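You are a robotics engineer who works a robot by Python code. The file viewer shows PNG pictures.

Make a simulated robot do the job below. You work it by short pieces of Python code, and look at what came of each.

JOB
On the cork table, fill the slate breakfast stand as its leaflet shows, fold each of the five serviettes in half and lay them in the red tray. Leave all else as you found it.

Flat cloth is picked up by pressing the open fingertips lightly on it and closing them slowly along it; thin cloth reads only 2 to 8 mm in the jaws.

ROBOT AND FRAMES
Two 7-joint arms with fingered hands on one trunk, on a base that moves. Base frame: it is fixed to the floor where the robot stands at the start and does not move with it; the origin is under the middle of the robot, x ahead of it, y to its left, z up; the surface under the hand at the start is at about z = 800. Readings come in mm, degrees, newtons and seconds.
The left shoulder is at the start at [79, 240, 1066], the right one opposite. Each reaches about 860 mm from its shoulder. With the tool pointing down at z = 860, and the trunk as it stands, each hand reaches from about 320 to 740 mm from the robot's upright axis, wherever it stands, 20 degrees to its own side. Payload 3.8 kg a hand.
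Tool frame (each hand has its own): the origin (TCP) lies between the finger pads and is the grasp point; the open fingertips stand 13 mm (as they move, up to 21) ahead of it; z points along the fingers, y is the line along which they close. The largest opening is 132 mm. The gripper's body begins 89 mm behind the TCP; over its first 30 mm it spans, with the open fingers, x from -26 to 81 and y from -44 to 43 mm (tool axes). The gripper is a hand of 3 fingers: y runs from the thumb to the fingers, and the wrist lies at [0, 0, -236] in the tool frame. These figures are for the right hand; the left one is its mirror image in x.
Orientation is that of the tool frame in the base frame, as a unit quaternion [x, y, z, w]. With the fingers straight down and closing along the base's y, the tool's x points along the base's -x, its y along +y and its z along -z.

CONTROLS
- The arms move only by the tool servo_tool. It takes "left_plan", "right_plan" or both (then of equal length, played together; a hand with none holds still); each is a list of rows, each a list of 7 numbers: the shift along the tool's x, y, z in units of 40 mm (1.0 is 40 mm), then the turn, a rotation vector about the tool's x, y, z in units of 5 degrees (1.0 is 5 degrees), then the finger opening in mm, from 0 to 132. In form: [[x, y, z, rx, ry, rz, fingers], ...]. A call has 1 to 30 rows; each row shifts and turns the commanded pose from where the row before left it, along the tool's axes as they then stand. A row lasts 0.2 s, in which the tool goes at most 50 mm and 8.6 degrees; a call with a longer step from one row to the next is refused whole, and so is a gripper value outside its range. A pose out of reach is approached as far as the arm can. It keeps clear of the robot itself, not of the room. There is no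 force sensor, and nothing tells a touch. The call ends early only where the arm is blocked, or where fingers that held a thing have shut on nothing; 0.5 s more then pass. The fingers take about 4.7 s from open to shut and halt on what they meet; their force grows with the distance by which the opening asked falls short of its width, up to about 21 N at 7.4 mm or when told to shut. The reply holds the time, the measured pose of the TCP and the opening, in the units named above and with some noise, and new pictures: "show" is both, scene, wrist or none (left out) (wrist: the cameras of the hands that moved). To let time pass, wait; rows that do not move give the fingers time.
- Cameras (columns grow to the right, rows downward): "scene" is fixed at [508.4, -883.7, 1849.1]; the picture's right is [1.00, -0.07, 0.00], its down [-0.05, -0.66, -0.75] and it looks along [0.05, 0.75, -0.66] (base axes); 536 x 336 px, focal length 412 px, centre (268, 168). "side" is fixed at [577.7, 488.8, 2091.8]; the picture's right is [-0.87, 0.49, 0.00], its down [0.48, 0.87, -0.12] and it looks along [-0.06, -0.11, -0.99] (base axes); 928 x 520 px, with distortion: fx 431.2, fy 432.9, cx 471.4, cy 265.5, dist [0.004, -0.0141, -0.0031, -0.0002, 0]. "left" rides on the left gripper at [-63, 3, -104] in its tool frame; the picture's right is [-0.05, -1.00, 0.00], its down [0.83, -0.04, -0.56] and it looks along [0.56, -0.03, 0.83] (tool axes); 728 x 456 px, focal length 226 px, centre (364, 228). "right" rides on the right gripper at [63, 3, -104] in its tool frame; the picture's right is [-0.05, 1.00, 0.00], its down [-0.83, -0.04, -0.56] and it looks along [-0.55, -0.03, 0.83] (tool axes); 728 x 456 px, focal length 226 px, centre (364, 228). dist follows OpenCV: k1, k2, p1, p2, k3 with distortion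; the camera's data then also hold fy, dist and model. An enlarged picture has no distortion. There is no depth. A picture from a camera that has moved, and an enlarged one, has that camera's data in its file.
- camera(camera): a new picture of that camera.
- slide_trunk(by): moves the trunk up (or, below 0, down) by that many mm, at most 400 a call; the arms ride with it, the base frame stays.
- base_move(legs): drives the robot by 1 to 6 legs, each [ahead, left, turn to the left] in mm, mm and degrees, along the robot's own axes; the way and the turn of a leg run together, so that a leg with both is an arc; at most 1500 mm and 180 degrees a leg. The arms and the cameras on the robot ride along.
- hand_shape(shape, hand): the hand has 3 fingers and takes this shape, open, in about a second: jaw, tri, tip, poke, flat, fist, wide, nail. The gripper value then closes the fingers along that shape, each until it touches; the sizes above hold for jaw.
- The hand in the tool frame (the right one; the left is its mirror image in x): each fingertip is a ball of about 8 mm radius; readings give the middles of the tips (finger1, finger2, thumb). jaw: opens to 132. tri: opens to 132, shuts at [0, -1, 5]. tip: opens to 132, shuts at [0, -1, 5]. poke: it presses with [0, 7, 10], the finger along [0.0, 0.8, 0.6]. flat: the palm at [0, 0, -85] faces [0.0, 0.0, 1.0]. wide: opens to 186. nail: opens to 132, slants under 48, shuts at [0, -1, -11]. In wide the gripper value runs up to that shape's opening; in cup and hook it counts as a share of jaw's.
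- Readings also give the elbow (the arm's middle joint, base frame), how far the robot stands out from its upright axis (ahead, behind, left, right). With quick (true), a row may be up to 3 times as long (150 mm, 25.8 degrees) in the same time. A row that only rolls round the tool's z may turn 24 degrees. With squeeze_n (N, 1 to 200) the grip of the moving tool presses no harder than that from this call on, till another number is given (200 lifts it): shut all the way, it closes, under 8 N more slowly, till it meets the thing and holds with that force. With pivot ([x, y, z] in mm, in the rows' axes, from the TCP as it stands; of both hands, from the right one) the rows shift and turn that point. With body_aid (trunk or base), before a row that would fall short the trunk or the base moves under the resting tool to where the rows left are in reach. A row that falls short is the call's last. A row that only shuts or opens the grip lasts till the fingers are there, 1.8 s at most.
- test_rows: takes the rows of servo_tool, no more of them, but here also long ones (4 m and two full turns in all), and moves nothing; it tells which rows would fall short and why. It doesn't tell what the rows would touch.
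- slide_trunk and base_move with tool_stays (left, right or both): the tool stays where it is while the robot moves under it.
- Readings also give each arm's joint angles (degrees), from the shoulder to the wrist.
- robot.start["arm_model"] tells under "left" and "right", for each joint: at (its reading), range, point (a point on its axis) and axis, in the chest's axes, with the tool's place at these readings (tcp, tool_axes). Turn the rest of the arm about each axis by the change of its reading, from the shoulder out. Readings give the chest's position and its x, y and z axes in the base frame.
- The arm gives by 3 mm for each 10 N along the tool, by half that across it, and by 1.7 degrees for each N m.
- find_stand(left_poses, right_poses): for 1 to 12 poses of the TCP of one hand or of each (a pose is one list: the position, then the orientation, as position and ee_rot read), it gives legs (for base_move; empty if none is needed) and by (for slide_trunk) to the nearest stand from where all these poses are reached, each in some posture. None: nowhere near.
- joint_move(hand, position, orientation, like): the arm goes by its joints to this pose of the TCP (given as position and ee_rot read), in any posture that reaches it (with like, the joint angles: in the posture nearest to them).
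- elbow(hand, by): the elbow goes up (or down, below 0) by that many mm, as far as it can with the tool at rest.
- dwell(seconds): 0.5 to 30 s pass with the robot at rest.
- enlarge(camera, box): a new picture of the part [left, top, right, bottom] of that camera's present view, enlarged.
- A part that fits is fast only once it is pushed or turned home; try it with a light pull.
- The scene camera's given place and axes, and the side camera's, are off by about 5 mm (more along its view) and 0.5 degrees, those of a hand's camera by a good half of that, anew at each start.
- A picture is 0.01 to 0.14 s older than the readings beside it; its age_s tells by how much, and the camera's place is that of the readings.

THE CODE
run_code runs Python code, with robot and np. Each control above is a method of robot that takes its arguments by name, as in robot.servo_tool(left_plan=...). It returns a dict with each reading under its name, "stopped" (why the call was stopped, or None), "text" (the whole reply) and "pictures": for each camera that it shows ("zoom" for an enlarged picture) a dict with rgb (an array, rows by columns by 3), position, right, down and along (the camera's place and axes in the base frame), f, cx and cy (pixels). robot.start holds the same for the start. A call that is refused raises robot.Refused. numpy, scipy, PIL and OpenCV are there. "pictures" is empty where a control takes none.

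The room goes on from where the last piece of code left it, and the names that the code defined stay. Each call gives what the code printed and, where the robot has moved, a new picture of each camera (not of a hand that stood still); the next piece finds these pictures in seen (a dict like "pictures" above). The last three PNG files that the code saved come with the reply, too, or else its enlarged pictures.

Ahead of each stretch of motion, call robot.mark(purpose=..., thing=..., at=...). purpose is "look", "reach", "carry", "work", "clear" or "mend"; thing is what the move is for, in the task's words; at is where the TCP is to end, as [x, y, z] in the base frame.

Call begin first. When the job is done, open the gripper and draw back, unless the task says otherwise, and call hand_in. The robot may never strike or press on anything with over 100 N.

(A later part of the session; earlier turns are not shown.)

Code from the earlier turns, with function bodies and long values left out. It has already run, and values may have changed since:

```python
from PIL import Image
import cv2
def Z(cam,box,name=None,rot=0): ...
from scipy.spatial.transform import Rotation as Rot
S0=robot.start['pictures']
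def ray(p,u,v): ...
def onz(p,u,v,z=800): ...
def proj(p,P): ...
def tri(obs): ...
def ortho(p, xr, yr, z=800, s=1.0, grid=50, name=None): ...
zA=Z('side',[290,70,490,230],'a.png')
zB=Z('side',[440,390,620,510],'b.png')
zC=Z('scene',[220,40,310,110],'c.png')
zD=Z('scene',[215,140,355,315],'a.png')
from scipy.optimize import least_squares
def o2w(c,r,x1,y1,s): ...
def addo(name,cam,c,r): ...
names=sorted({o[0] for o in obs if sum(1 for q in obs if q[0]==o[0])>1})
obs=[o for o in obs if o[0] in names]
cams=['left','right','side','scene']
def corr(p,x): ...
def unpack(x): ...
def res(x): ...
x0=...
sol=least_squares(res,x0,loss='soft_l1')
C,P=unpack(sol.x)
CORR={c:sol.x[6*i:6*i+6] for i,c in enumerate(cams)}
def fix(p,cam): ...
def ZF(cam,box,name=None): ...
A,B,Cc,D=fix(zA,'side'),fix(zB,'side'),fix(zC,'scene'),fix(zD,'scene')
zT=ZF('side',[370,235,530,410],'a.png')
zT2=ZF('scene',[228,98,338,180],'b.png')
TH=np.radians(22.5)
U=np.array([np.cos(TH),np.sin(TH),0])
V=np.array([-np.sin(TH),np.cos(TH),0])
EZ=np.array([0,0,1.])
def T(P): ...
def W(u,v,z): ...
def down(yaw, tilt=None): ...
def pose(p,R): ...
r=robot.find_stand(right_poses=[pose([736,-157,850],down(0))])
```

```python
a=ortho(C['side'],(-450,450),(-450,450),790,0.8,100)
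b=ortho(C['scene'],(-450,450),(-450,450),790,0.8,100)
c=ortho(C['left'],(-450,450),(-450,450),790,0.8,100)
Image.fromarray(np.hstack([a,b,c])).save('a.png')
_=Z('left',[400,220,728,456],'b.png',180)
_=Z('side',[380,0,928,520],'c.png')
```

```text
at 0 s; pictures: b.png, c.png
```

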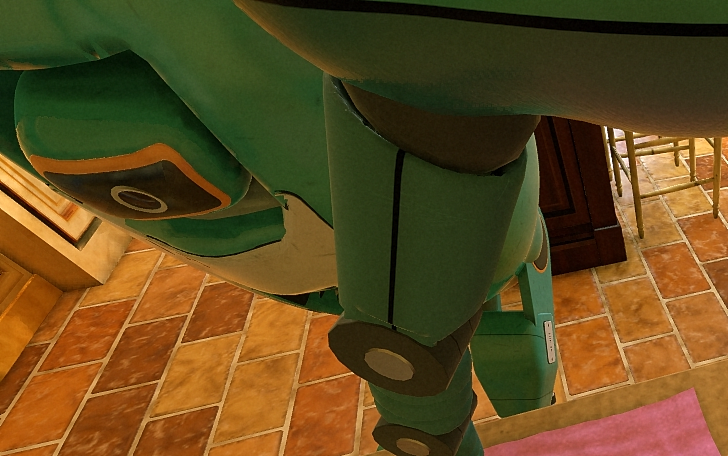

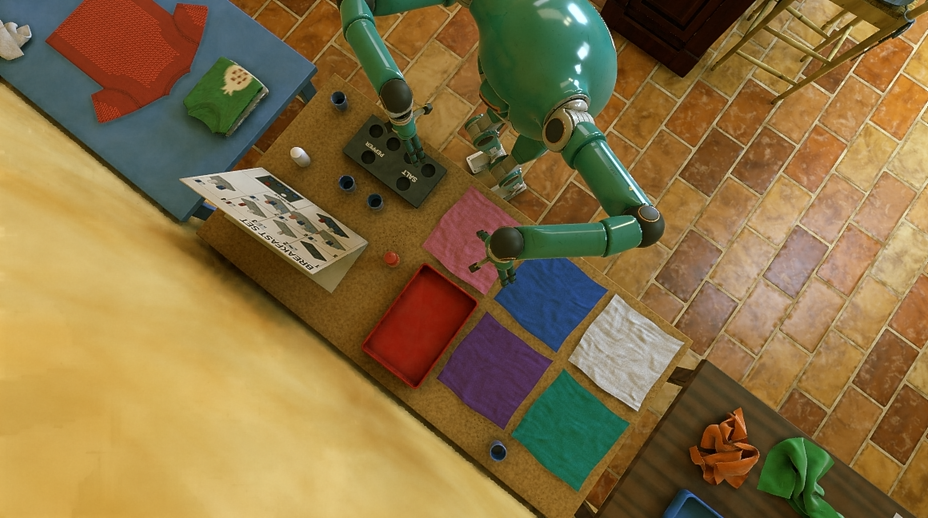

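View /workdir/runs/start0/a.png

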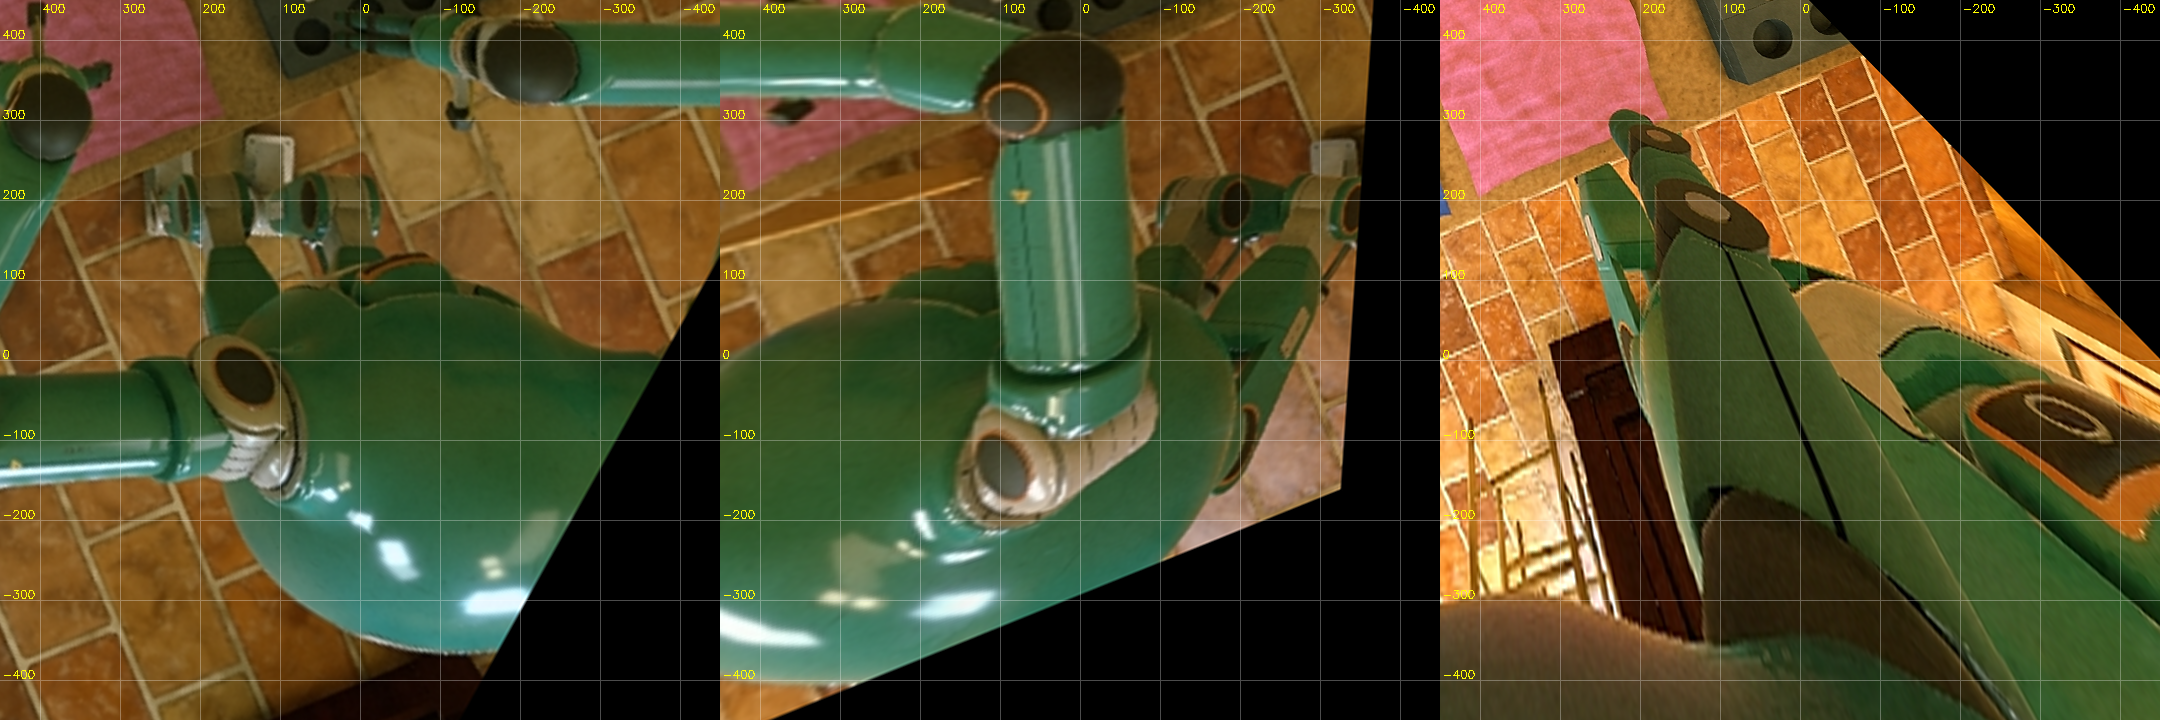

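```python
print('leg foot',T(onz(C['scene'],172,190,0)),'cabinet',T(onz(C['side'],713,73,0)),T(onz(C['side'],632,25,0)),'stool',T(onz(C['side'],741,66,0)),T(onz(C['side'],803,100,0)))
print('wood table',T(onz(C['side'],735,367,780)),'blue table',T(onz(C['side'],335,65,780)), 'cork left corner',T(onz(C['side'],722,347,800)))
AM=robot.start['arm_model']
def fk(h,q,full=False):
    m=AM[h];R=np.eye(3);t=np.zeros(3);pts=[];axs=[]
    for i in range(7):
        a=np.array(m['axis'][i]);p=np.array(m['point'][i])
        pts.append(R@p+t);axs.append(R@a)
        Ri=Rot.from_rotvec(a/np.linalg.norm(a)*np.radians(q[i]-m['at'][i])).as_matrix()
        t=t+R@(p-Ri@p);R=R@Ri
    p=R@np.array(m['tcp'])+t;Rt=R@np.array(m['tool_axes']).T
    return (p,Rt,np.array(pts),np.array(axs)) if full else (p,Rt)
ST=dict(robot.start)
print(fk('left',AM['left']['at'],True)[2])
for h in AM:
    pts=np.array(AM[h]['point']);print(np.linalg.norm(pts[3]-pts[1]),np.linalg.norm(pts[5]-pts[3]),np.linalg.norm(np.array(AM[h]['tcp'])-pts[5]))
def cur(h): return np.array(ST[h+'_position'],float),Rot.from_quat(ST[h+'_ee_rot'])
def mkrows(p0,R0,poses,grips):
    rows=[]
    for (p,R),g in zip(poses,grips):
        d=R0.inv().apply(p-p0)/40; w=np.degrees((R0.inv()*R).as_rotvec())/5
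        rows.append([float(a) for a in list(d)+list(w)+[g]]);p0,R0=p,R
    return rows
def relpose(base,p,R):
    # pose as it would lie for the robot where it stands now; base=(u,v,heading relative to the table)
    b=W(base[0],base[1],0);Rb=Rot.from_euler('z',base[2]+22.5,degrees=True)
    x,y,hd=ST['robot x, y, heading'];Rn=Rot.from_euler('z',hd,degrees=True)
    return np.array([x,y,0])+Rn.apply(Rb.inv().apply(p-b)),Rn*Rb.inv()*R
def dn(yaw): return down(yaw+22.5)
def tst(h,base,seq):
    ps=[relpose(base,p,R) for p,R in seq]
    r=robot.test_rows(**{h+'_plan':mkrows(*cur(h),ps,[60]*len(ps))}); return r
r=tst('left',(150,400,-35),[(W(850,586,950),dn(80)),(W(940,586,900),dn(120)),(W(940,586,830),dn(120))]);print(r['text']);print(r.keys())
```

```text
leg foot [411.  911.9   0. ] cabinet [-1046.8   447.8     0. ] [-1004.6   -37.6     0. ] stool [-1169.9   541.5     0. ] [-1215.3   898.8     0. ]
wood table [343.4 942.4 780. ] blue table [ 346.9 -612.7  780. ] cork left corner [324.7 868.6 800. ]
[[ 20.  173.9   0. ]
 [ 37.8 239.8   9.9]
 [ 23.2 328.4  45.9]
 [ 12.3 531.5 148. ]
 [ 91.1 512.  206. ]
 [248.9 419.9 292.9]
 [273.9 420.3 243.9]]
323.7448841294639 299.0487084071757 236.32352824041874
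323.72489864080586 299.0049497918053 236.31309739411398
every row is in reach
left fingertips at the last pose, as now bent (base frame): [[499.0, 543.0, 825.0], [521.0, 533.0, 825.0], [573.0, 673.0, 826.0]]
dict_keys(['stopped', 'text', 'every row is in reach', 'left fingertips at the last pose, as now bent (base frame)', 'pictures'])
at 0 s; pictures: scene, side
```

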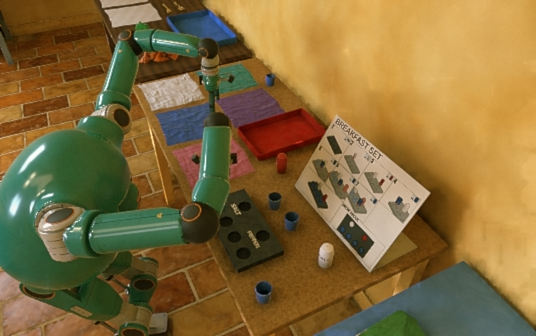

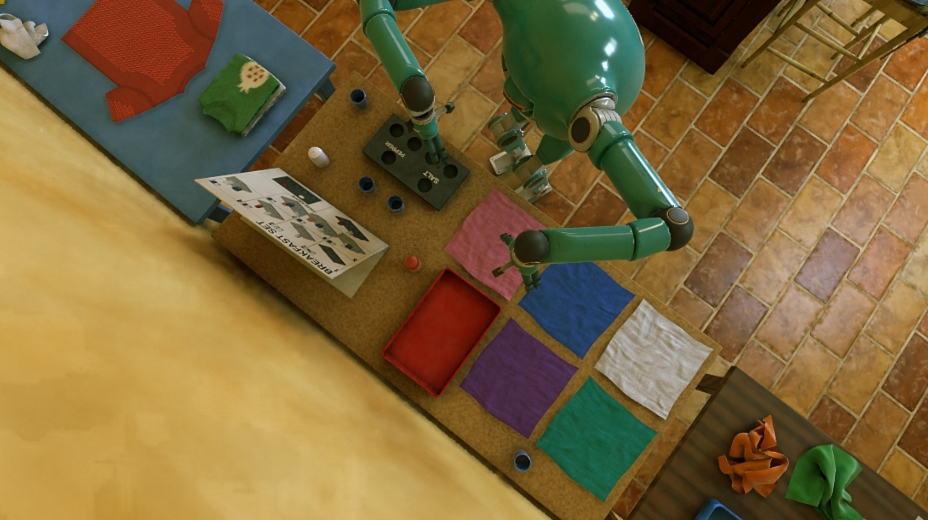

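```python
def short(r): return ' | '.join(l for l in r['text'].split('\n') if 'fingertips' not in l)[:260]
def ud(u,v,z,yaw,zz=930): return [(W(u,v,zz),dn(yaw)),(W(u,v,z),dn(yaw)),(W(u,v,zz),dn(yaw))]
for base in [(20,-20,10),(40,-20,10),(40,-80,20),(60,-60,15),(30,-120,20)]:
    print(base)
    print(' R salt/pepper',short(tst('right',base,ud(620,-427,850,-10)+ud(486,-125,860,20)+ud(694,0,850,30)+ud(486,-265,860,0))))
    print(' R cups',short(tst('right',base,ud(594,-258,830,-45)+ud(404,-230,838,-90)+ud(399,-453,830,-90)+ud(404,-300,838,-90))))
    print(' R cups+',short(tst('right',base,ud(594,-258,830,45)+ud(404,-230,838,90)+ud(399,-453,830,90)+ud(404,-300,838,90))))
    print(' L cups',short(tst('left',base,ud(404,-90,838,90)+ud(586,-154,830,70)+ud(404,-160,838,90))))
```

```text
(20, -20, 10)
 R salt/pepper every row is in reach
 R cups every row is in reach
 R cups+ every row is in reach
 L cups left hand would fall short: row 1, 2, 3, 4, 5, 6, 7, 8, 9 (row 1: the arm would meet the other arm; short by 205.0 mm and 30.0 degrees; the last pose is in reach with the trunk moved by 50.0 mm; with body_aid the robot looks for a place from which the rows are
(40, -20, 10)
 R salt/pepper every row is in reach
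 R cups every row is in reach
 R cups+ every row is in reach
 L cups left hand would fall short: row 1, 2, 3, 4, 5, 6, 7, 8, 9 (row 1: the arm would meet the other arm; short by 175.0 mm and 25.0 degrees; the last pose is in reach with the trunk moved by 50.0 mm; with body_aid the robot looks for a place from which the rows are
(40, -80, 20)
 R salt/pepper every row is in reach
 R cups right hand would fall short: row 4, 5, 6, 11, 12 (row 4: joint 4 at its end (1 is at the shoulder); short by 28.0 mm and 7.0 degrees; another posture of the arm reaches the last pose; with body_aid the robot looks for a place from which the rows are in reach)
 R cups+ right hand would fall short: row 4, 5, 6, 11, 12 (row 4: joint 4 at its end (1 is at the shoulder); short by 17.0 mm and 4.0 degrees; another posture of the arm reaches the last pose; with body_aid the robot looks for a place from which the rows are in reach)
 L cups left hand would fall short: row 4, 5, 6, 7, 8, 9 (row 4: the arm would meet the other arm; short by 172.0 mm and 18.0 degrees; the last pose is in reach with the trunk moved by 50.0 mm; with body_aid the robot looks for a place from which the rows are in reach
(60, -60, 15)
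 R salt/pepper every row is in reach
 R cups right hand would fall short: row 4, 5, 6, 7, 11, 12 (row 4: joint 4 at its end (1 is at the shoulder); short by 29.0 mm and 7.0 degrees; another posture of the arm reaches the last pose; with body_aid the robot looks for a place from which the rows are in reac
 R cups+ right hand would fall short: row 4, 5, 6, 7, 11, 12 (row 4: joint 4 at its end (1 is at the shoulder); short by 29.0 mm and 7.0 degrees; another posture of the arm reaches the last pose; with body_aid the robot looks for a place from which the rows are in reac
 L cups left hand would fall short: row 4, 5, 6, 7, 8, 9 (row 4: the arm would meet the other arm; short by 157.0 mm and 16.0 degrees; the last pose is in reach with the trunk moved by -50.0 mm; with body_aid the robot looks for a place from which the rows are in reac
(30, -120, 20)
 R salt/pepper every row is in reach
 R cups right hand would fall short: row 4, 5, 6, 7 (row 4: joint 4 at its end (1 is at the shoulder); short by 8.0 mm and 2.0 degrees; another posture of the arm reaches the last pose; with body_aid the robot looks for a place from which the rows are in reach)
 R cups+ right hand would fall short: row 4, 5, 6, 7 (row 4: joint 4 at its end (1 is at the shoulder); short by 5.0 mm and 1.0 degrees; another posture of the arm reaches the last pose; with body_aid the robot looks for a place from which the rows are in reach)
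 L cups left hand would fall short: row 1, 2, 3, 4, 5, 6, 7, 8, 9 (row 1: the arm would meet the other arm; short by 163.0 mm and 22.0 degrees; another posture of the arm reaches the last pose; with body_aid the robot looks for a place from which the rows are in reach
at 0 s; pictures: scene, side
```

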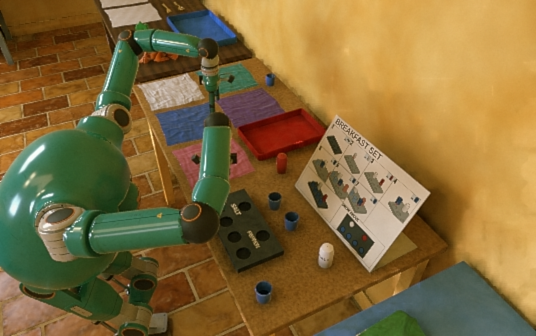

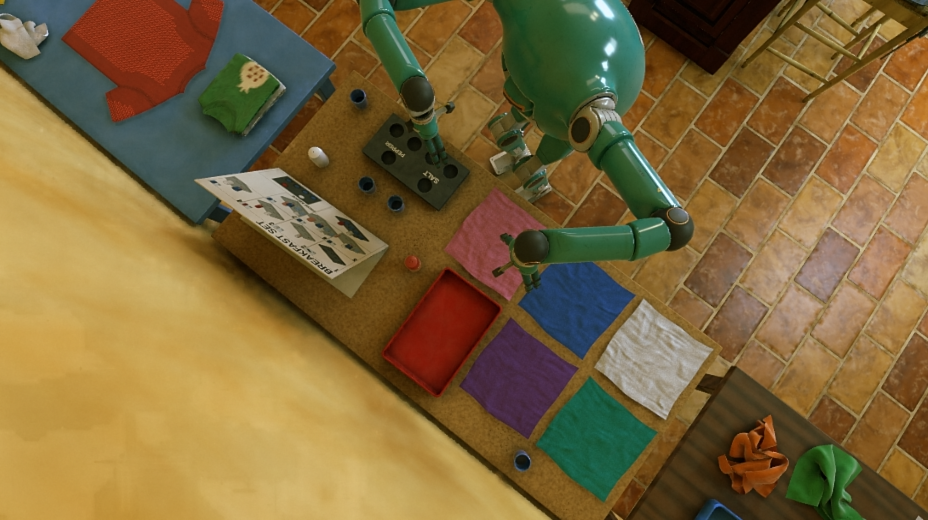

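```python
from scipy.spatial.transform import Slerp
LOG=[]
GR={'left':132.,'right':132.}
def upd(r):
    for k,v in r.items():
        if k not in('pictures','text'): ST[k]=v
    LOG.append({k:v for k,v in r.items() if k not in('pictures','text')})
    if r.get('stopped'): print('STOPPED:',r['stopped'])
    return r
def yawof(R): a=R.apply([-1,0,0]); return np.degrees(np.arctan2(a[1],a[0]))-22.5
def baseT():
    x,y,h=ST['robot x, y, heading'];t=T([x,y,0]);return np.array([t[0],t[1],h-22.5])
def rep(hs=('left','right')):
    for h in hs:
        p,R=cur(h);print(h,'T',T(p),'yaw %.1f'%yawof(R),'zdir',T(R.apply([0,0,1])).round(3).tolist(),'open',ST[h+'_opening'],'q',np.round(ST[h+'_joint angles']).tolist(),'tips',ST[h+'_fingertips'])
    print('base',baseT(),'t',ST['time'],'chest',ST['chest position'])
def leg_to(u,v,hd):
    x,y,h=ST['robot x, y, heading'];d=W(u,v,0)[:2]-np.array([x,y]);a=np.radians(h)
    d=np.array([[np.cos(a),np.sin(a)],[-np.sin(a),np.cos(a)]])@d
    th=np.radians(hd+22.5-h)
    if abs(th)>1e-4:
        M=np.array([[np.sin(th),-(1-np.cos(th))],[1-np.cos(th),np.sin(th)]])/th;d=np.linalg.solve(M,d)
    return [float(d[0]),float(d[1]),float(np.degrees(th))]
def dense(start,wps,rad=40,v=40,w=7.5):
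    # wps: (p,R[,speed]) ; returns dense positions, rotations and their times in rows
    Ps=[np.array(start[0],float)]+[np.array(x[0],float) for x in wps];Rs=[start[1]]+[x[1] for x in wps]
    vs=[x[2] if len(x)>2 else v for x in wps];n=len(wps)
    L=[max(np.linalg.norm(Ps[i+1]-Ps[i]),1e-6) for i in range(n)]
    pts=[];ss=[]
    cut=[0]+[min(rad,.5*L[i-1],.5*L[i]) for i in range(1,n)]+[0]
    for i in range(n):
        for s in np.linspace(cut[i]/L[i],1-cut[i+1]/L[i],30): pts.append(Ps[i]+(Ps[i+1]-Ps[i])*s);ss.append(i+s)
        if i<n-1:
            a=pts[-1];b=Ps[i+1];c=Ps[i+1]+(Ps[i+2]-Ps[i+1])*cut[i+1]/L[i+1];s0=ss[-1];s1=i+1+cut[i+1]/L[i+1]
            for t in np.linspace(0,1,20)[1:-1]:
                pts.append((1-t)**2*a+2*t*(1-t)*b+t*t*c);ss.append((1-t)**2*s0+2*t*(1-t)*(i+1)+t*t*s1)
    pts=np.array(pts);ss=np.clip(np.array(ss),0,n)
    sl=Slerp(np.arange(n+1),Rot.concatenate(Rs));RR=sl(ss)
    dl=np.linalg.norm(np.diff(pts,axis=0),axis=1);da=np.degrees((RR[:-1].inv()*RR[1:]).magnitude())
    vv=np.array([vs[min(int((ss[i]+ss[i+1])/2),n-1)] for i in range(len(dl))])
    tt=np.r_[0,np.cumsum(np.maximum(dl/vv,da/w)+1e-9)]
    return pts,ss,sl,tt
def ease(N,ramp=1.5):
    k=(np.arange(N)+.5);w=np.minimum(1,np.minimum(k,N-k)/ramp);return np.cumsum(w)/w.sum(),w.sum()
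def plan(paths,rad=40,v=40,w=7.5,nmin=1,starts=None):
    D={h:dense((starts or {}).get(h) or cur(h),wp,rad,v,w) for h,wp in paths.items()}
    Tm=max(d[3][-1] for d in D.values());N=nmin
    while ease(N)[1]<Tm: N+=1
    f=ease(N)[0];out={}
    for h,(pts,ss,sl,tt) in D.items():
        t=f*tt[-1];pp=np.stack([np.interp(t,tt,pts[:,k]) for k in range(3)],1);RR=sl(np.clip(np.interp(t,tt,ss),0,ss[-1]))
        out[h]=[(pp[i],RR[i]) for i in range(N)]
    return out
CMD={}
def play(ps,grip=None,show=None,test=True,fromcmd=False,**kw):
    grip=grip or {};N=len(next(iter(ps.values())));rows={}
    for h in ps:
        g=grip.get(h,GR[h]);g=list(g) if np.ndim(g) else [g]*N
        g=[float(a) for a in (g+[g[-1]]*N)[:N]]
        rows[h]=mkrows(*(CMD[h] if fromcmd else cur(h)),ps[h],g)
    if test:
        t=robot.test_rows(**{h+'_plan':rows[h][:30] for h in ps})
        if 'every row is in reach' not in t['text']: raise RuntimeError(t['text'])
    for i in range(0,N,30):
        a={h+'_plan':rows[h][i:i+30] for h in ps}
        if show and i+30>=N: a['show']=show
        r=upd(robot.servo_tool(**a,**kw))
        if r.get('stopped'): break
    for h in ps: GR[h]=rows[h][-1][6];CMD[h]=ps[h][-1]
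    return r
def go(paths,grip=None,show=None,rad=40,v=40,w=7.5,nmin=1,**kw):
    return play(plan(paths,rad,v,w,nmin),grip,show,**kw)
def mark(purpose,thing,at): robot.mark(purpose=purpose,thing=thing,at=[float(a) for a in at])
mark('reach','blue cup',W(940,586,832))
lg=leg_to(150,400,-35);print(lg)
r=upd(robot.base_move(legs=[lg]));print(r['text']);rep()
```

```text
[-61.62996774973733, 423.1806068341328, -12.4]
time: 4.5
left_position: [463.8, 746.1, 987.9]
left_ee_rot: [0.11, 0.994, 0.003, 0.004]
left_opening: 132.0
left_shape: jaw
left_fingertips: [[-12.4, 74.6, 4.0], [12.0, 73.9, 4.1], [-0.1, -75.0, 4.5]]
left_joint angles: [60.6, 117.2, -22.4, 112.0, -64.1, 91.8, -63.0]
left_elbow: [216.2, 914.1, 1200.9]
right_position: [414.5, 340.9, 964.0]
right_ee_rot: [0.109, 0.994, -0.003, -0.002]
right_opening: 132.0
right_shape: jaw
right_fingertips: [[12.1, 73.9, 5.2], [-12.6, 74.5, 4.8], [0.5, -75.5, 3.8]]
right_joint angles: [123.7, 40.1, -67.9, 99.7, 103.1, -98.3, -1.5]
right_elbow: [316.0, 63.7, 1153.2]
trunk travel left (down, up): [-375.0, 106.0]
robot x, y, heading: [-12.2, 422.0, -12.5]
stands out: [490.0, 280.0, 610.0, 330.0]
chest position: [24.6, 412.0, 1074.5]
chest axes: [[0.8717, -0.1946, -0.4498], [0.2177, 0.976, -0.0003], [0.4391, -0.0977, 0.8931]]
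left T [714.  511.8 987.9] yaw -35.1 zdir [0.01, 0.001, -1.0] open 132.0 q [61.0, 117.0, -22.0, 112.0, -64.0, 92.0, -63.0] tips [[-12.4, 74.6, 4.0], [12.0, 73.9, 4.1], [-0.1, -75.0, 4.5]]
right T [513.4 156.3 964. ] yaw -35.0 zdir [-0.006, -0.003, -1.0] open 132.0 q [124.0, 40.0, -68.0, 100.0, 103.0, -98.0, -2.0] tips [[12.1, 73.9, 5.2], [-12.6, 74.5, 4.8], [0.5, -75.5, 3.8]]
base [150.2 394.5 -35. ] t 4.5 chest [24.6, 412.0, 1074.5]
at 4 s; pictures: scene, right, left, side
```

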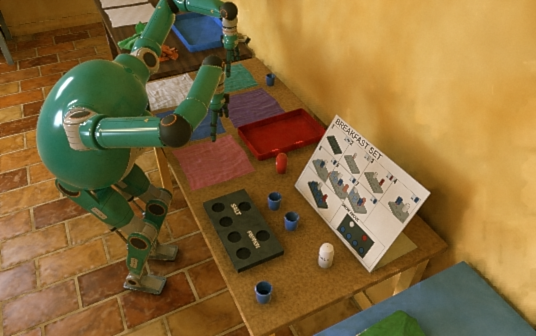

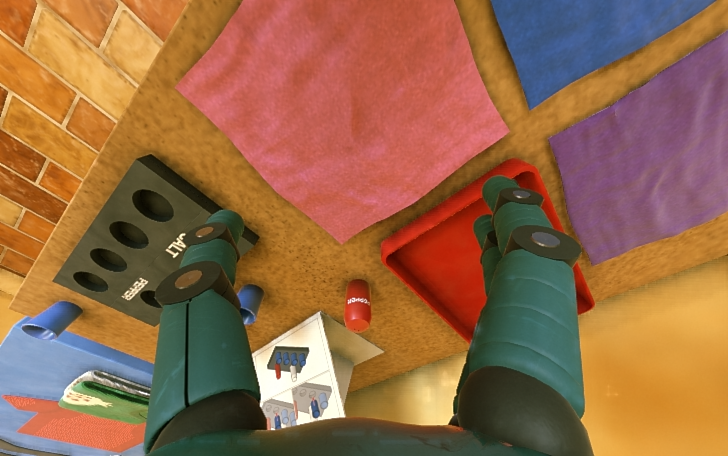

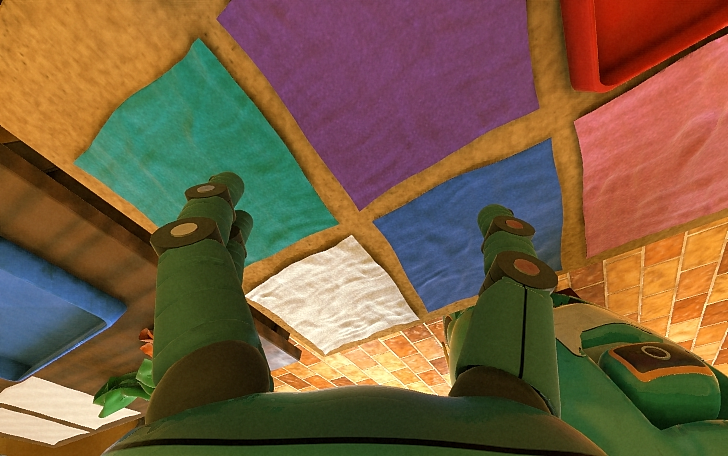

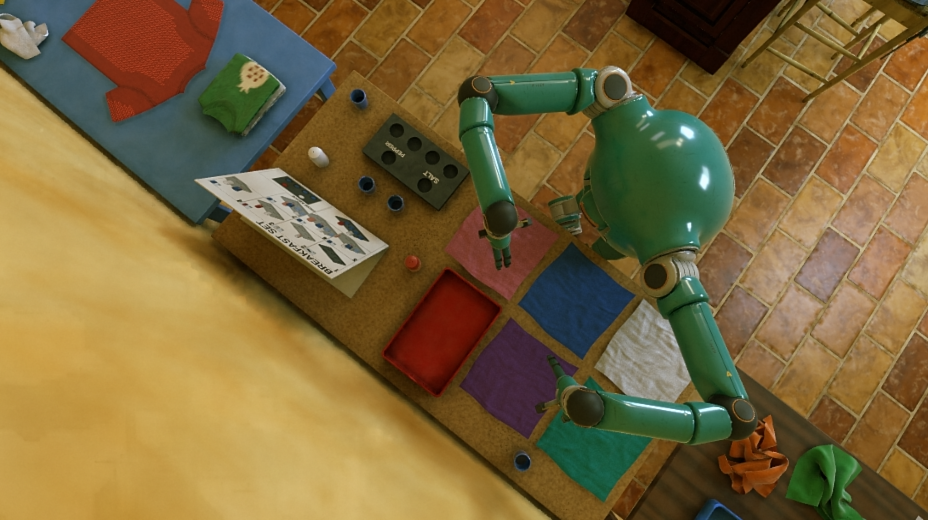

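```python
S1=dict(seen)
mark('reach','blue cup',W(940,586,832))
r=go({'left':[(W(938,586,900),dn(125))]},grip={'left':70},show='wrist',w=8.3)
rep(['left'])
pL=r['pictures']['left']
zz=Z('left',[250,100,480,300],'a.png')
```

```text
left T [938.3 585.6 900.2] yaw 125.2 zdir [-0.0, 0.003, -1.0] open 70.0 q [82.0, 81.0, -33.0, 48.0, -103.0, 103.0, 55.0] tips [[-12.0, 42.1, 6.0], [11.7, 42.4, 5.3], [-0.5, -44.1, 5.4]]
base [150.3 394.6 -35. ] t 9.0 chest [24.6, 411.8, 1074.5]
at 9 s; pictures: scene, left, side, a.png
```

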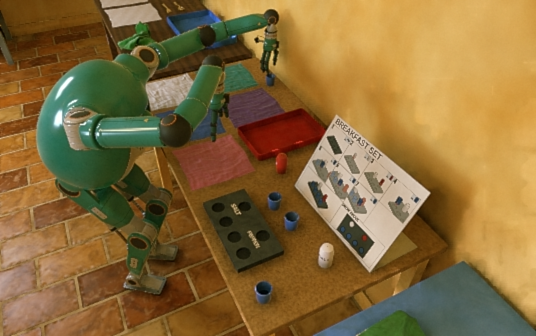

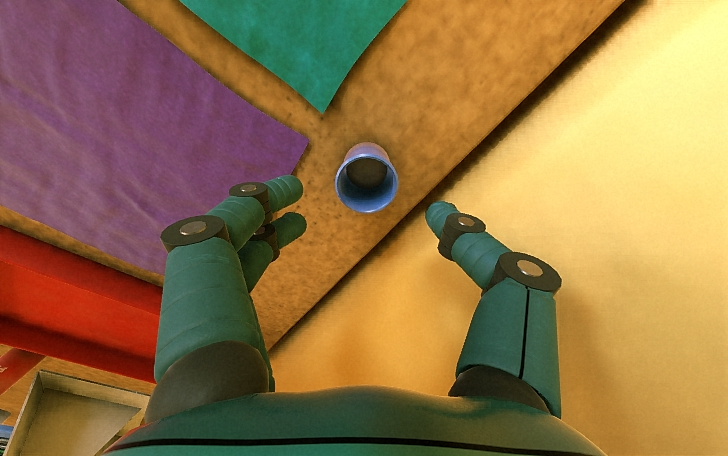

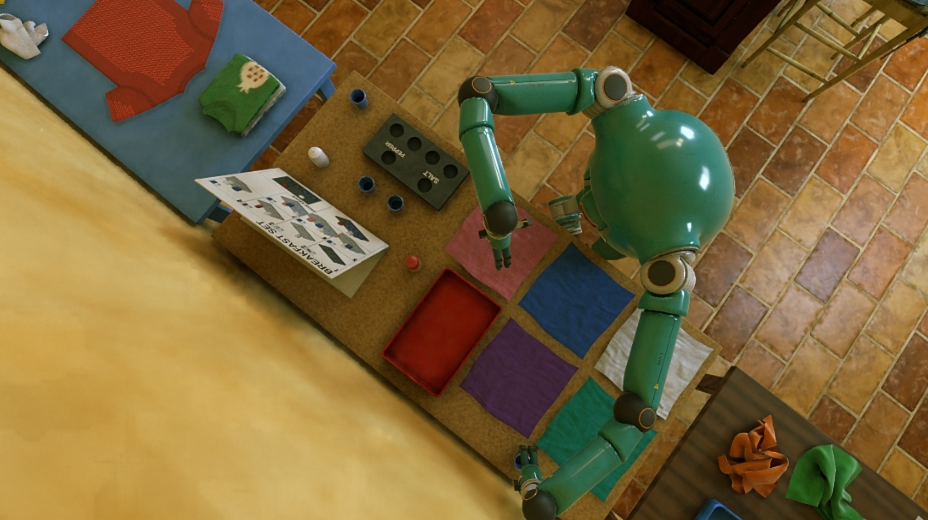

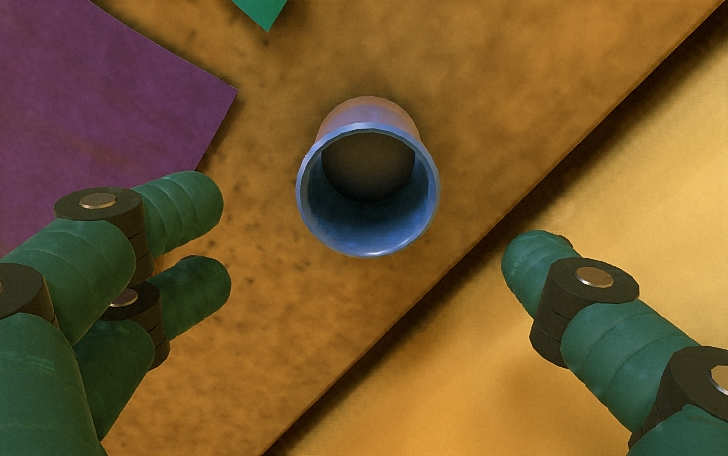

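```python
def fitcirc(p,pts,z):
    Q=np.array([onz(p,u,v,z) for u,v in pts]);A_=np.c_[2*Q[:,:2],np.ones(len(Q))];s=np.linalg.lstsq(A_,(Q[:,:2]**2).sum(1),rcond=None)[0]
    c=np.array([s[0],s[1],z]);r=np.sqrt(s[2]+s[0]**2+s[1]**2);return c,r,np.std(np.linalg.norm(Q-c,axis=1))
def circ(c,r,n=60,R=None):
    a=np.linspace(0,2*np.pi,n);d=r*np.stack([np.cos(a),np.sin(a),0*a],1)
    return np.array(c)+(d if R is None else R.apply(d))
def draw(p,curves,name,tips=None,sc=1):
    im=np.ascontiguousarray(p['rgb']).copy()
    if sc!=1: im=cv2.resize(im,None,fx=sc,fy=sc,interpolation=cv2.INTER_CUBIC)
    cols=[(255,255,0),(0,255,255),(255,0,255),(255,255,255),(0,255,0),(255,128,0)]
    for i,c in enumerate(curves):
        for q in proj(p,c)*sc:
            if abs(q).max()<5000: cv2.circle(im,(int(q[0]),int(q[1])),1,cols[i%6],-1)
    if tips:
        P_,R_=cur(tips)
        for t in ST[tips+'_fingertips']:
            X=P_+R_.apply(t);d=X-p['position'];d/=np.linalg.norm(d);Rr=Rot.align_vectors([d],[[0,0,1]])[0]
            for q in proj(p,circ(X,8,40,Rr))*sc:
                if abs(q).max()<5000: cv2.circle(im,(int(q[0]),int(q[1])),1,(255,0,0),-1)
    Image.fromarray(im).save(name);return im
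for z in (842,845,848):
    c,rr,e=fitcirc(zz,[(296,190),(368,123),(440,192),(368,258),(316,143),(420,145),(318,238),(418,240)],z);print(T(c),rr,e)
print('bottom',[T(onz(zz,u,v,800)) for u,v in[(368,96),(330,110),(405,110)]])
print(T(onz(zz,238,89,802)),T(onz(zz,268,32,802)))
c,rr,e=fitcirc(zz,[(296,190),(368,123),(440,192),(368,258),(316,143),(420,145),(318,238),(418,240)],845)
_=draw(zz,[circ(c,rr),circ([c[0],c[1],800],19)],'a.png','left',1.5)
```

```text
[944.2 581.5 842. ] 24.02757122919479 0.24406043355704868
[943.3 582.5 845. ] 23.582341373191014 0.2395380042755793
[942.5 583.5 848. ] 23.137111517203977 0.2350155749940932
bottom [array([930.5, 599.4, 800. ]), array([922.2, 586.3, 800. ]), array([944.9, 604.2, 800. ])]
[890.6 571.8 802. ] [889.1 594.8 802. ]
at 9 s; pictures: a.png
```

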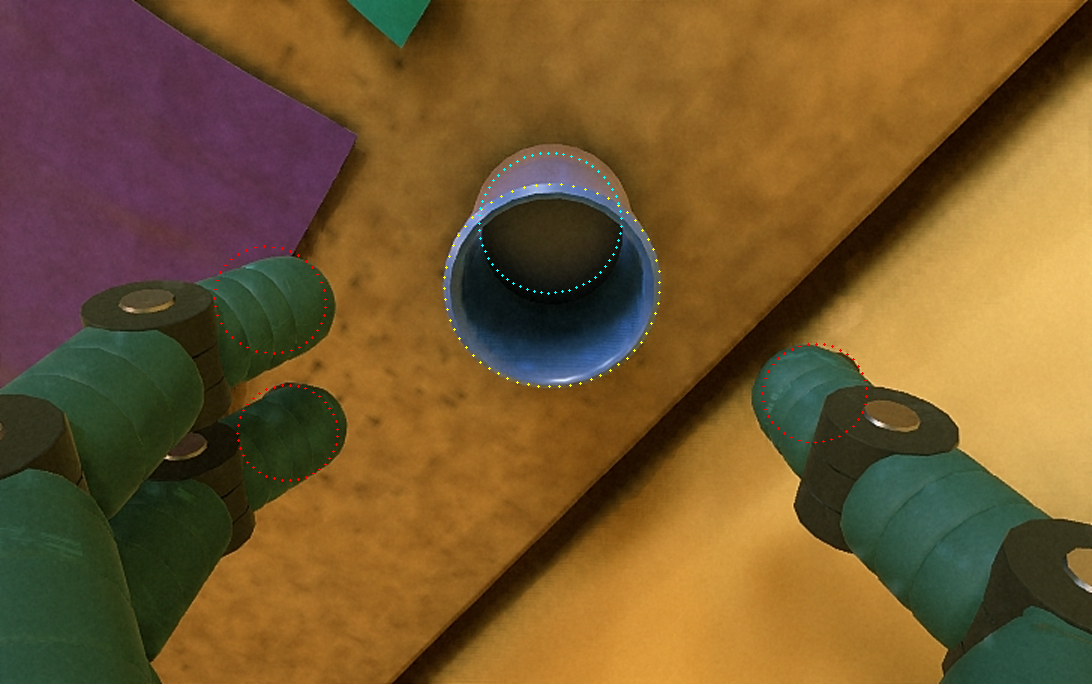

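```python
def grip(gs,n=1,show=None,**kw):
    a={h+'_plan':[[0,0,0,0,0,0,float(g)]]*n for h,g in gs.items()}
    if show:a['show']=show
    r=upd(robot.servo_tool(**a,**kw));GR.update({h:float(g) for h,g in gs.items()});return r
mark('reach','blue cup',W(942.5,583.5,836))
go({'left':[(W(942.5,583.5,870),dn(125)),(W(942.5,583.5,836),dn(125))]},grip={'left':62},v=20)
rep(['left'])
r=grip({'left':0},squeeze_n=10);rep(['left'])
zg=Z('left',[250,100,480,300],'a.png')
```

```text
left T [942.1 583.6 835.4] yaw 125.0 zdir [-0.0, 0.003, -1.0] open 61.6 q [75.0, 78.0, -33.0, 47.0, -102.0, 96.0, 55.0] tips [[-12.1, 38.5, 4.9], [12.2, 39.5, 5.1], [-0.1, -40.2, 3.5]]
base [150.3 394.6 -35. ] t 10.4 chest [24.6, 411.9, 1074.5]
left T [942.2 583.7 835.7] yaw 125.0 zdir [-0.0, 0.003, -1.0] open 37.8 q [75.0, 78.0, -33.0, 47.0, -102.0, 96.0, 55.0] tips [[-12.7, 28.3, 4.8], [11.3, 26.9, 5.3], [0.2, -26.5, 4.2]]
base [150.3 394.6 -35. ] t 12.3 chest [24.7, 411.9, 1074.5]
at 12 s; pictures: scene, left, side, a.png
```

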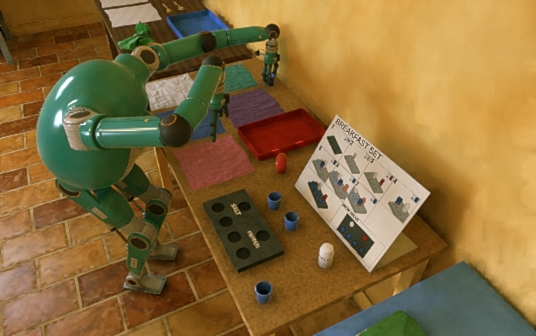

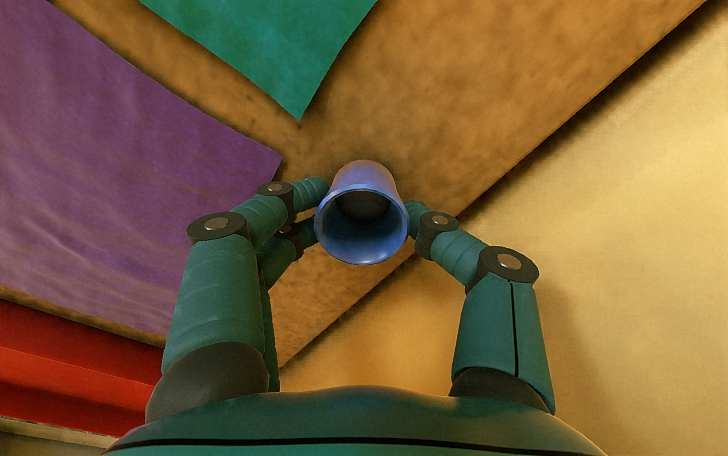

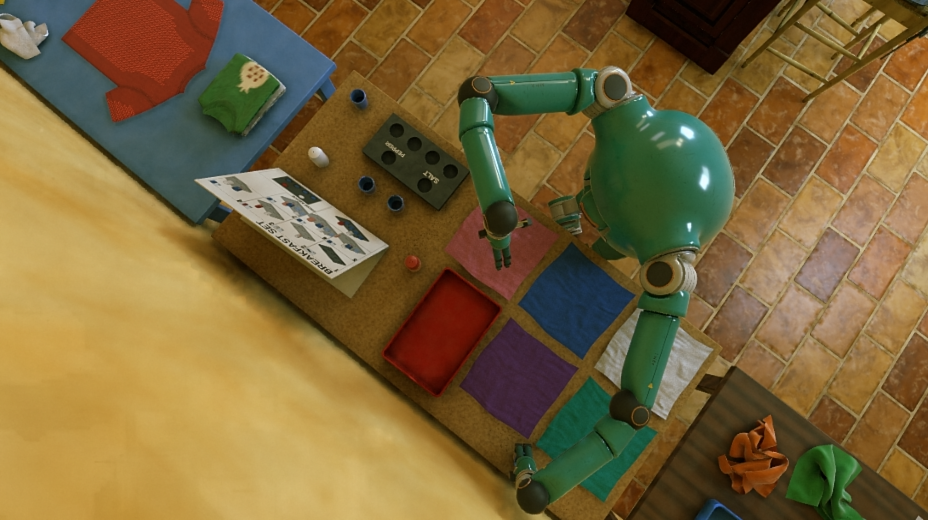

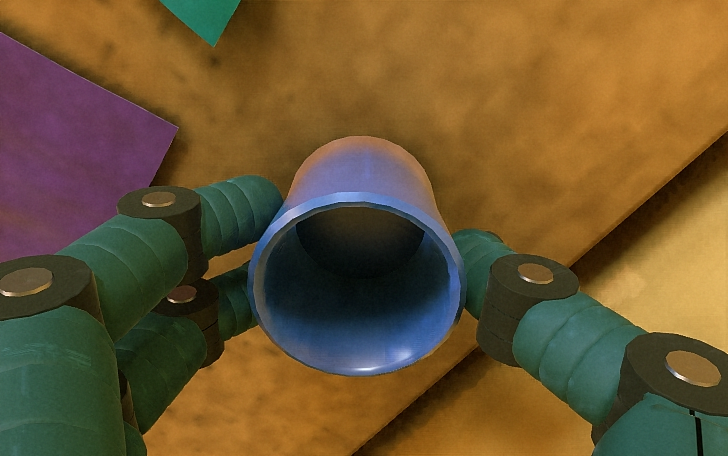

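```python
print(T(tri([(zz,238,89),(zg,179,126)])[0]),T(tri([(zz,268,32),(zg,215,47)])[0]))
rimg=[(247,282),(360,192),(465,283),(358,377),(285,210),(435,213),(275,342),(438,345)]
for z in (842,845,848,851):
    c,rr,e=fitcirc(zg,rimg,z);print(T(c),rr,e)
SA=(30,-20,10)
pl,Rl=relpose(SA,W(380,330,935),dn(105)); pr,Rr=relpose(SA,W(600,-425,945),dn(0))
print(T(pl),yawof(Rl),T(pr),yawof(Rr))
mark('carry','blue cup',pl)
p0,R0=cur('left')
go({'left':[(p0+[0,0,70],R0),(pl,Rl)],'right':[(pr,Rr)]},grip={'right':66})
rep()
mark('reach','salt shaker',W(620,-427,852))
r=upd(robot.base_move(legs=[leg_to(*SA)]));rep()
```

```text
[890.3 571.9 802.1] [889.2 596.5 809.3]
[943.3 580.2 842. ] 24.973363662175167 0.4744773299222126
[942.1 581.8 845. ] 24.205739779105684 0.45989298576482124
[940.9 583.4 848. ] 23.43811589604516 0.44530864160737144
[939.7 585.  851. ] 22.670492013025324 0.4307242974499439
[645.2 394.6 935. ] 60.000000000000014 [ 266.9 -294.8  945. ] -45.0
left T [644.2 396.5 935.9] yaw 59.6 zdir [0.0, -0.006, -1.0] open 36.8 q [80.0, 88.0, -31.0, 125.0, -77.0, 103.0, 64.0] tips [[-11.7, 27.4, 4.6], [11.3, 26.9, 5.3], [0.2, -26.4, 3.5]]
right T [ 267.3 -294.7  944.8] yaw -44.6 zdir [0.005, 0.004, -1.0] open 66.0 q [99.0, 100.0, -65.0, 86.0, 103.0, -95.0, -68.0] tips [[11.0, 40.8, 4.7], [-11.6, 40.6, 4.6], [-0.3, -42.0, 3.8]]
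base [150.4 394.6 -35. ] t 15.8 chest [24.9, 411.9, 1074.4]
left T [380.9 321.9 935.7] yaw 102.7 zdir [0.004, -0.007, -1.0] open 36.8 q [79.0, 88.0, -31.0, 125.0, -77.0, 103.0, 64.0] tips [[-11.7, 27.4, 4.6], [11.3, 26.9, 5.3], [0.2, -26.4, 3.5]]
right T [ 578.  -440.8  945.2] yaw -1.6 zdir [0.003, 0.003, -1.0] open 66.0 q [99.0, 100.0, -65.0, 86.0, 103.0, -95.0, -68.0] tips [[11.0, 40.8, 4.7], [-11.6, 40.6, 4.6], [-0.3, -42.0, 3.8]]
base [ 19.5 -23.2   8. ] t 20.3 chest [60.4, 10.2, 1074.4]
at 20 s; pictures: scene, right, left, side
```

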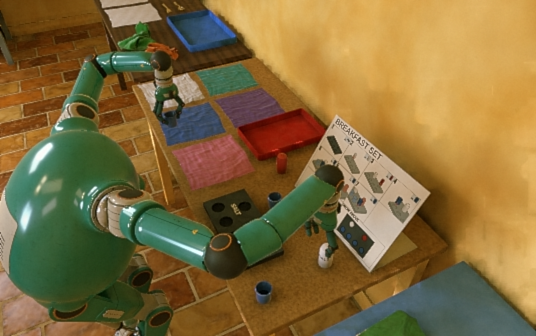

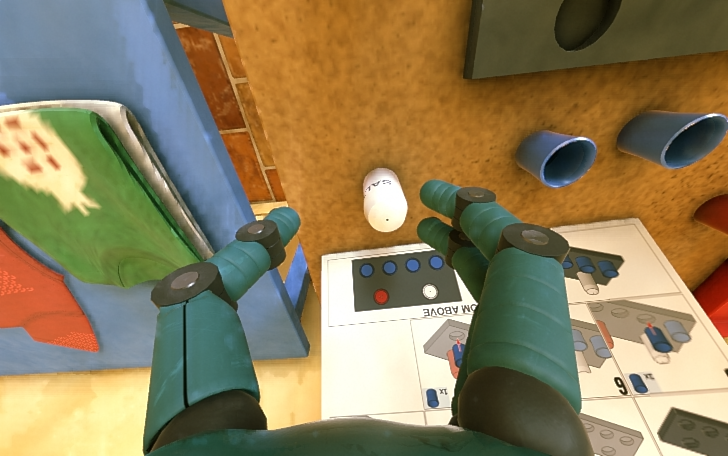

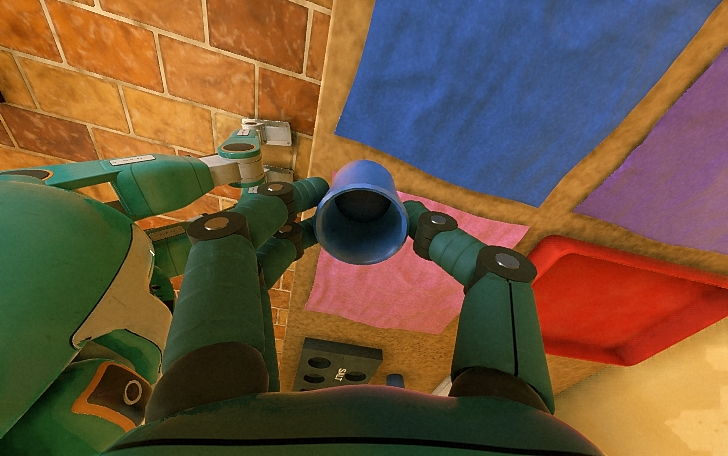

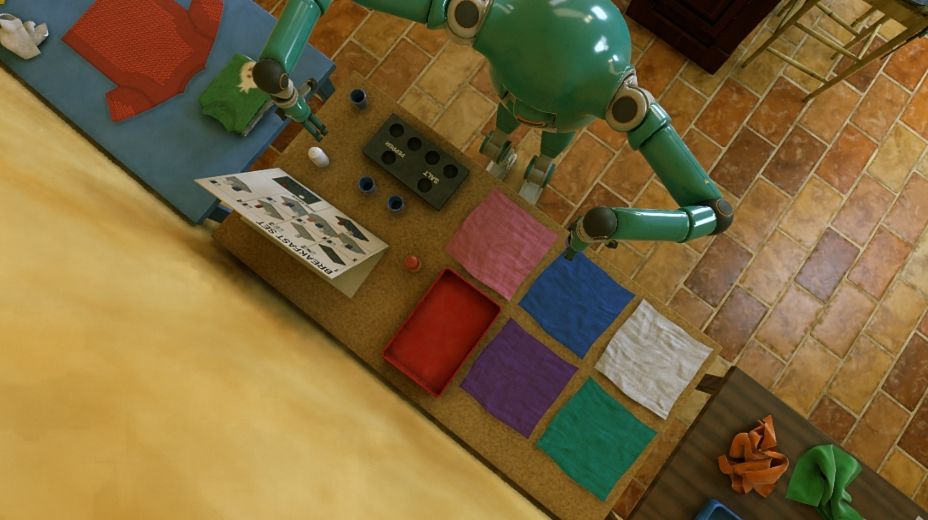

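```python
S2=dict(seen)
zs=Z('right',[300,140,470,260],'a.png')
_=Z('right',[320,220,728,456],'b.png',180)
t=robot.test_rows(right_plan=mkrows(*cur('right'),[(W(u,v,z),dn(y)) for u,v,z,y in [(620,-427,850,0),(486,-125,930,20),(486,-125,860,20),(660,-20,930,20),(694,0,900,20),(694,0,850,20),(694,0,930,20)]],[60]*7));print(short(t))
```

```text
every row is in reach
at 20 s; pictures: scene, side, a.png, b.png
```

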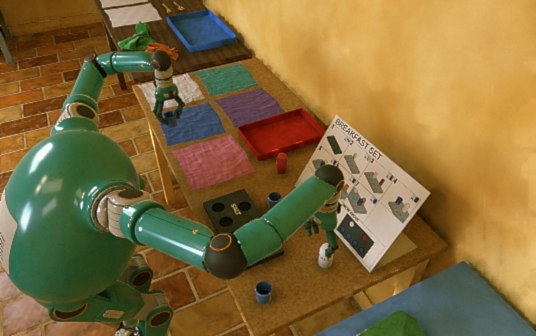

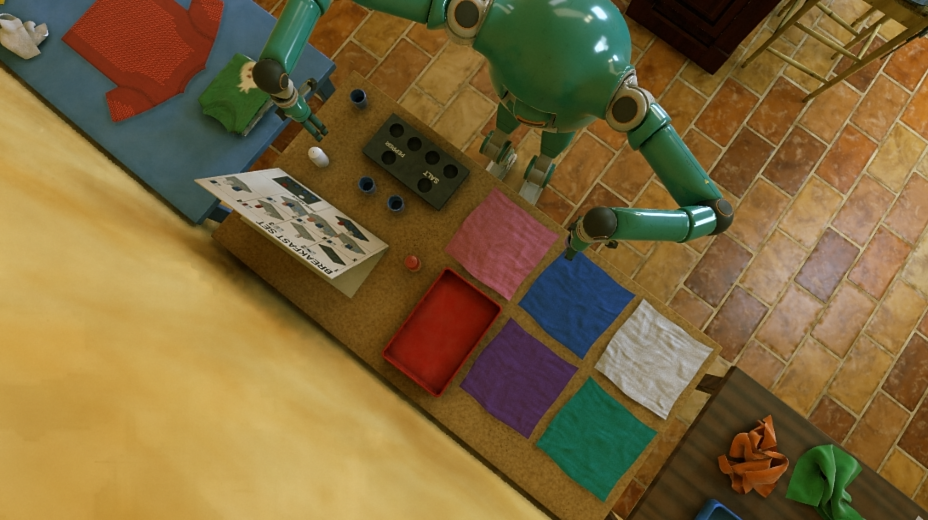

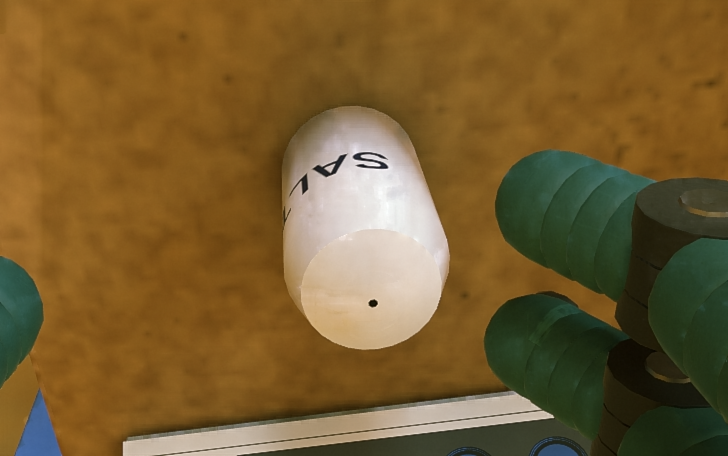

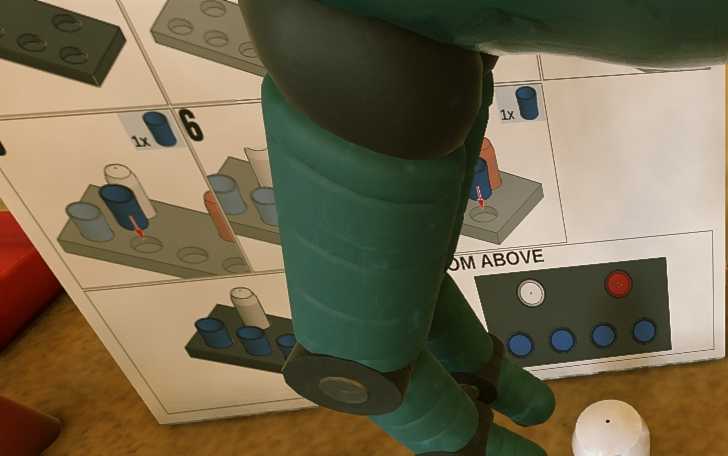

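```python
for z in (872,876,880): print(T(onz(zs,373,303,z)))
for z in (798,800,803):
    c,rr,e=fitcirc(zs,[(284,158),(300,129),(325,111),(352,106),(382,112),(405,132),(414,150)],z);print(T(c),rr,e)
c=onz(zs,373,303,876)
_=draw(zs,[circ([c[0],c[1],800],20),circ([c[0],c[1],858],20),circ([c[0],c[1],872],16)],'a.png','right',1.5)
```

```text
[ 625.2 -422.9  872. ]
[ 622.7 -423.3  876. ]
[ 620.2 -423.6  880. ]
[ 622.5 -423.6  798. ] 20.757035024969685 0.08436286046508211
[ 621.6 -423.7  800. ] 20.59177200727018 0.08369118163969827
[ 620.3 -423.9  803. ] 20.34387748068122 0.08268366340170541
at 20 s; pictures: a.png
```

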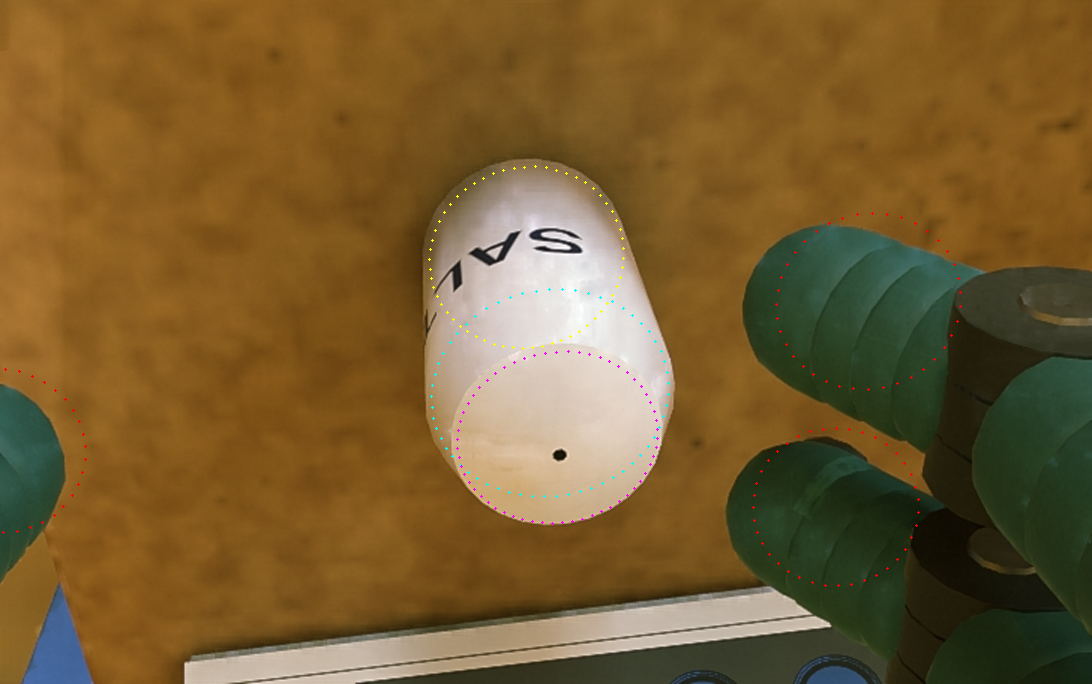

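```python
HC={'right':np.array([0.8,2.5,0]),'left':np.array([0.4,0.3,0])}
def hfix(p,h):
    q=dict(p);q['position']=np.array(p['position'])+cur(h)[1].apply(HC[h]);return q
def ZH(h,box=(250,100,480,300),name=None): return hfix(Z(h,list(box),name),h)
zs=hfix(zs,'right')
g=W(621.5,-421,849)
mark('reach','salt shaker',g)
go({'right':[(g+[0,0,50],dn(0),30),(g,dn(0),20)]},grip={'right':60},rad=30)
grip({'right':0},squeeze_n=10);rep(['right'])
zs2=ZH('right',name='a.png');Ps2=cur('right')
```

```text
right T [ 621.4 -421.7  848.7] yaw -0.1 zdir [-0.002, -0.002, -1.0] open 0.0 q [91.0, 89.0, -67.0, 79.0, 98.0, -85.0, -69.0] tips [[12.1, 1.6, 4.9], [-12.0, 2.0, 5.0], [0.1, -5.3, 3.0]]
base [ 19.4 -23.4   8. ] t 24.6 chest [60.6, 9.8, 1074.4]
at 25 s; pictures: scene, right, side, a.png
```

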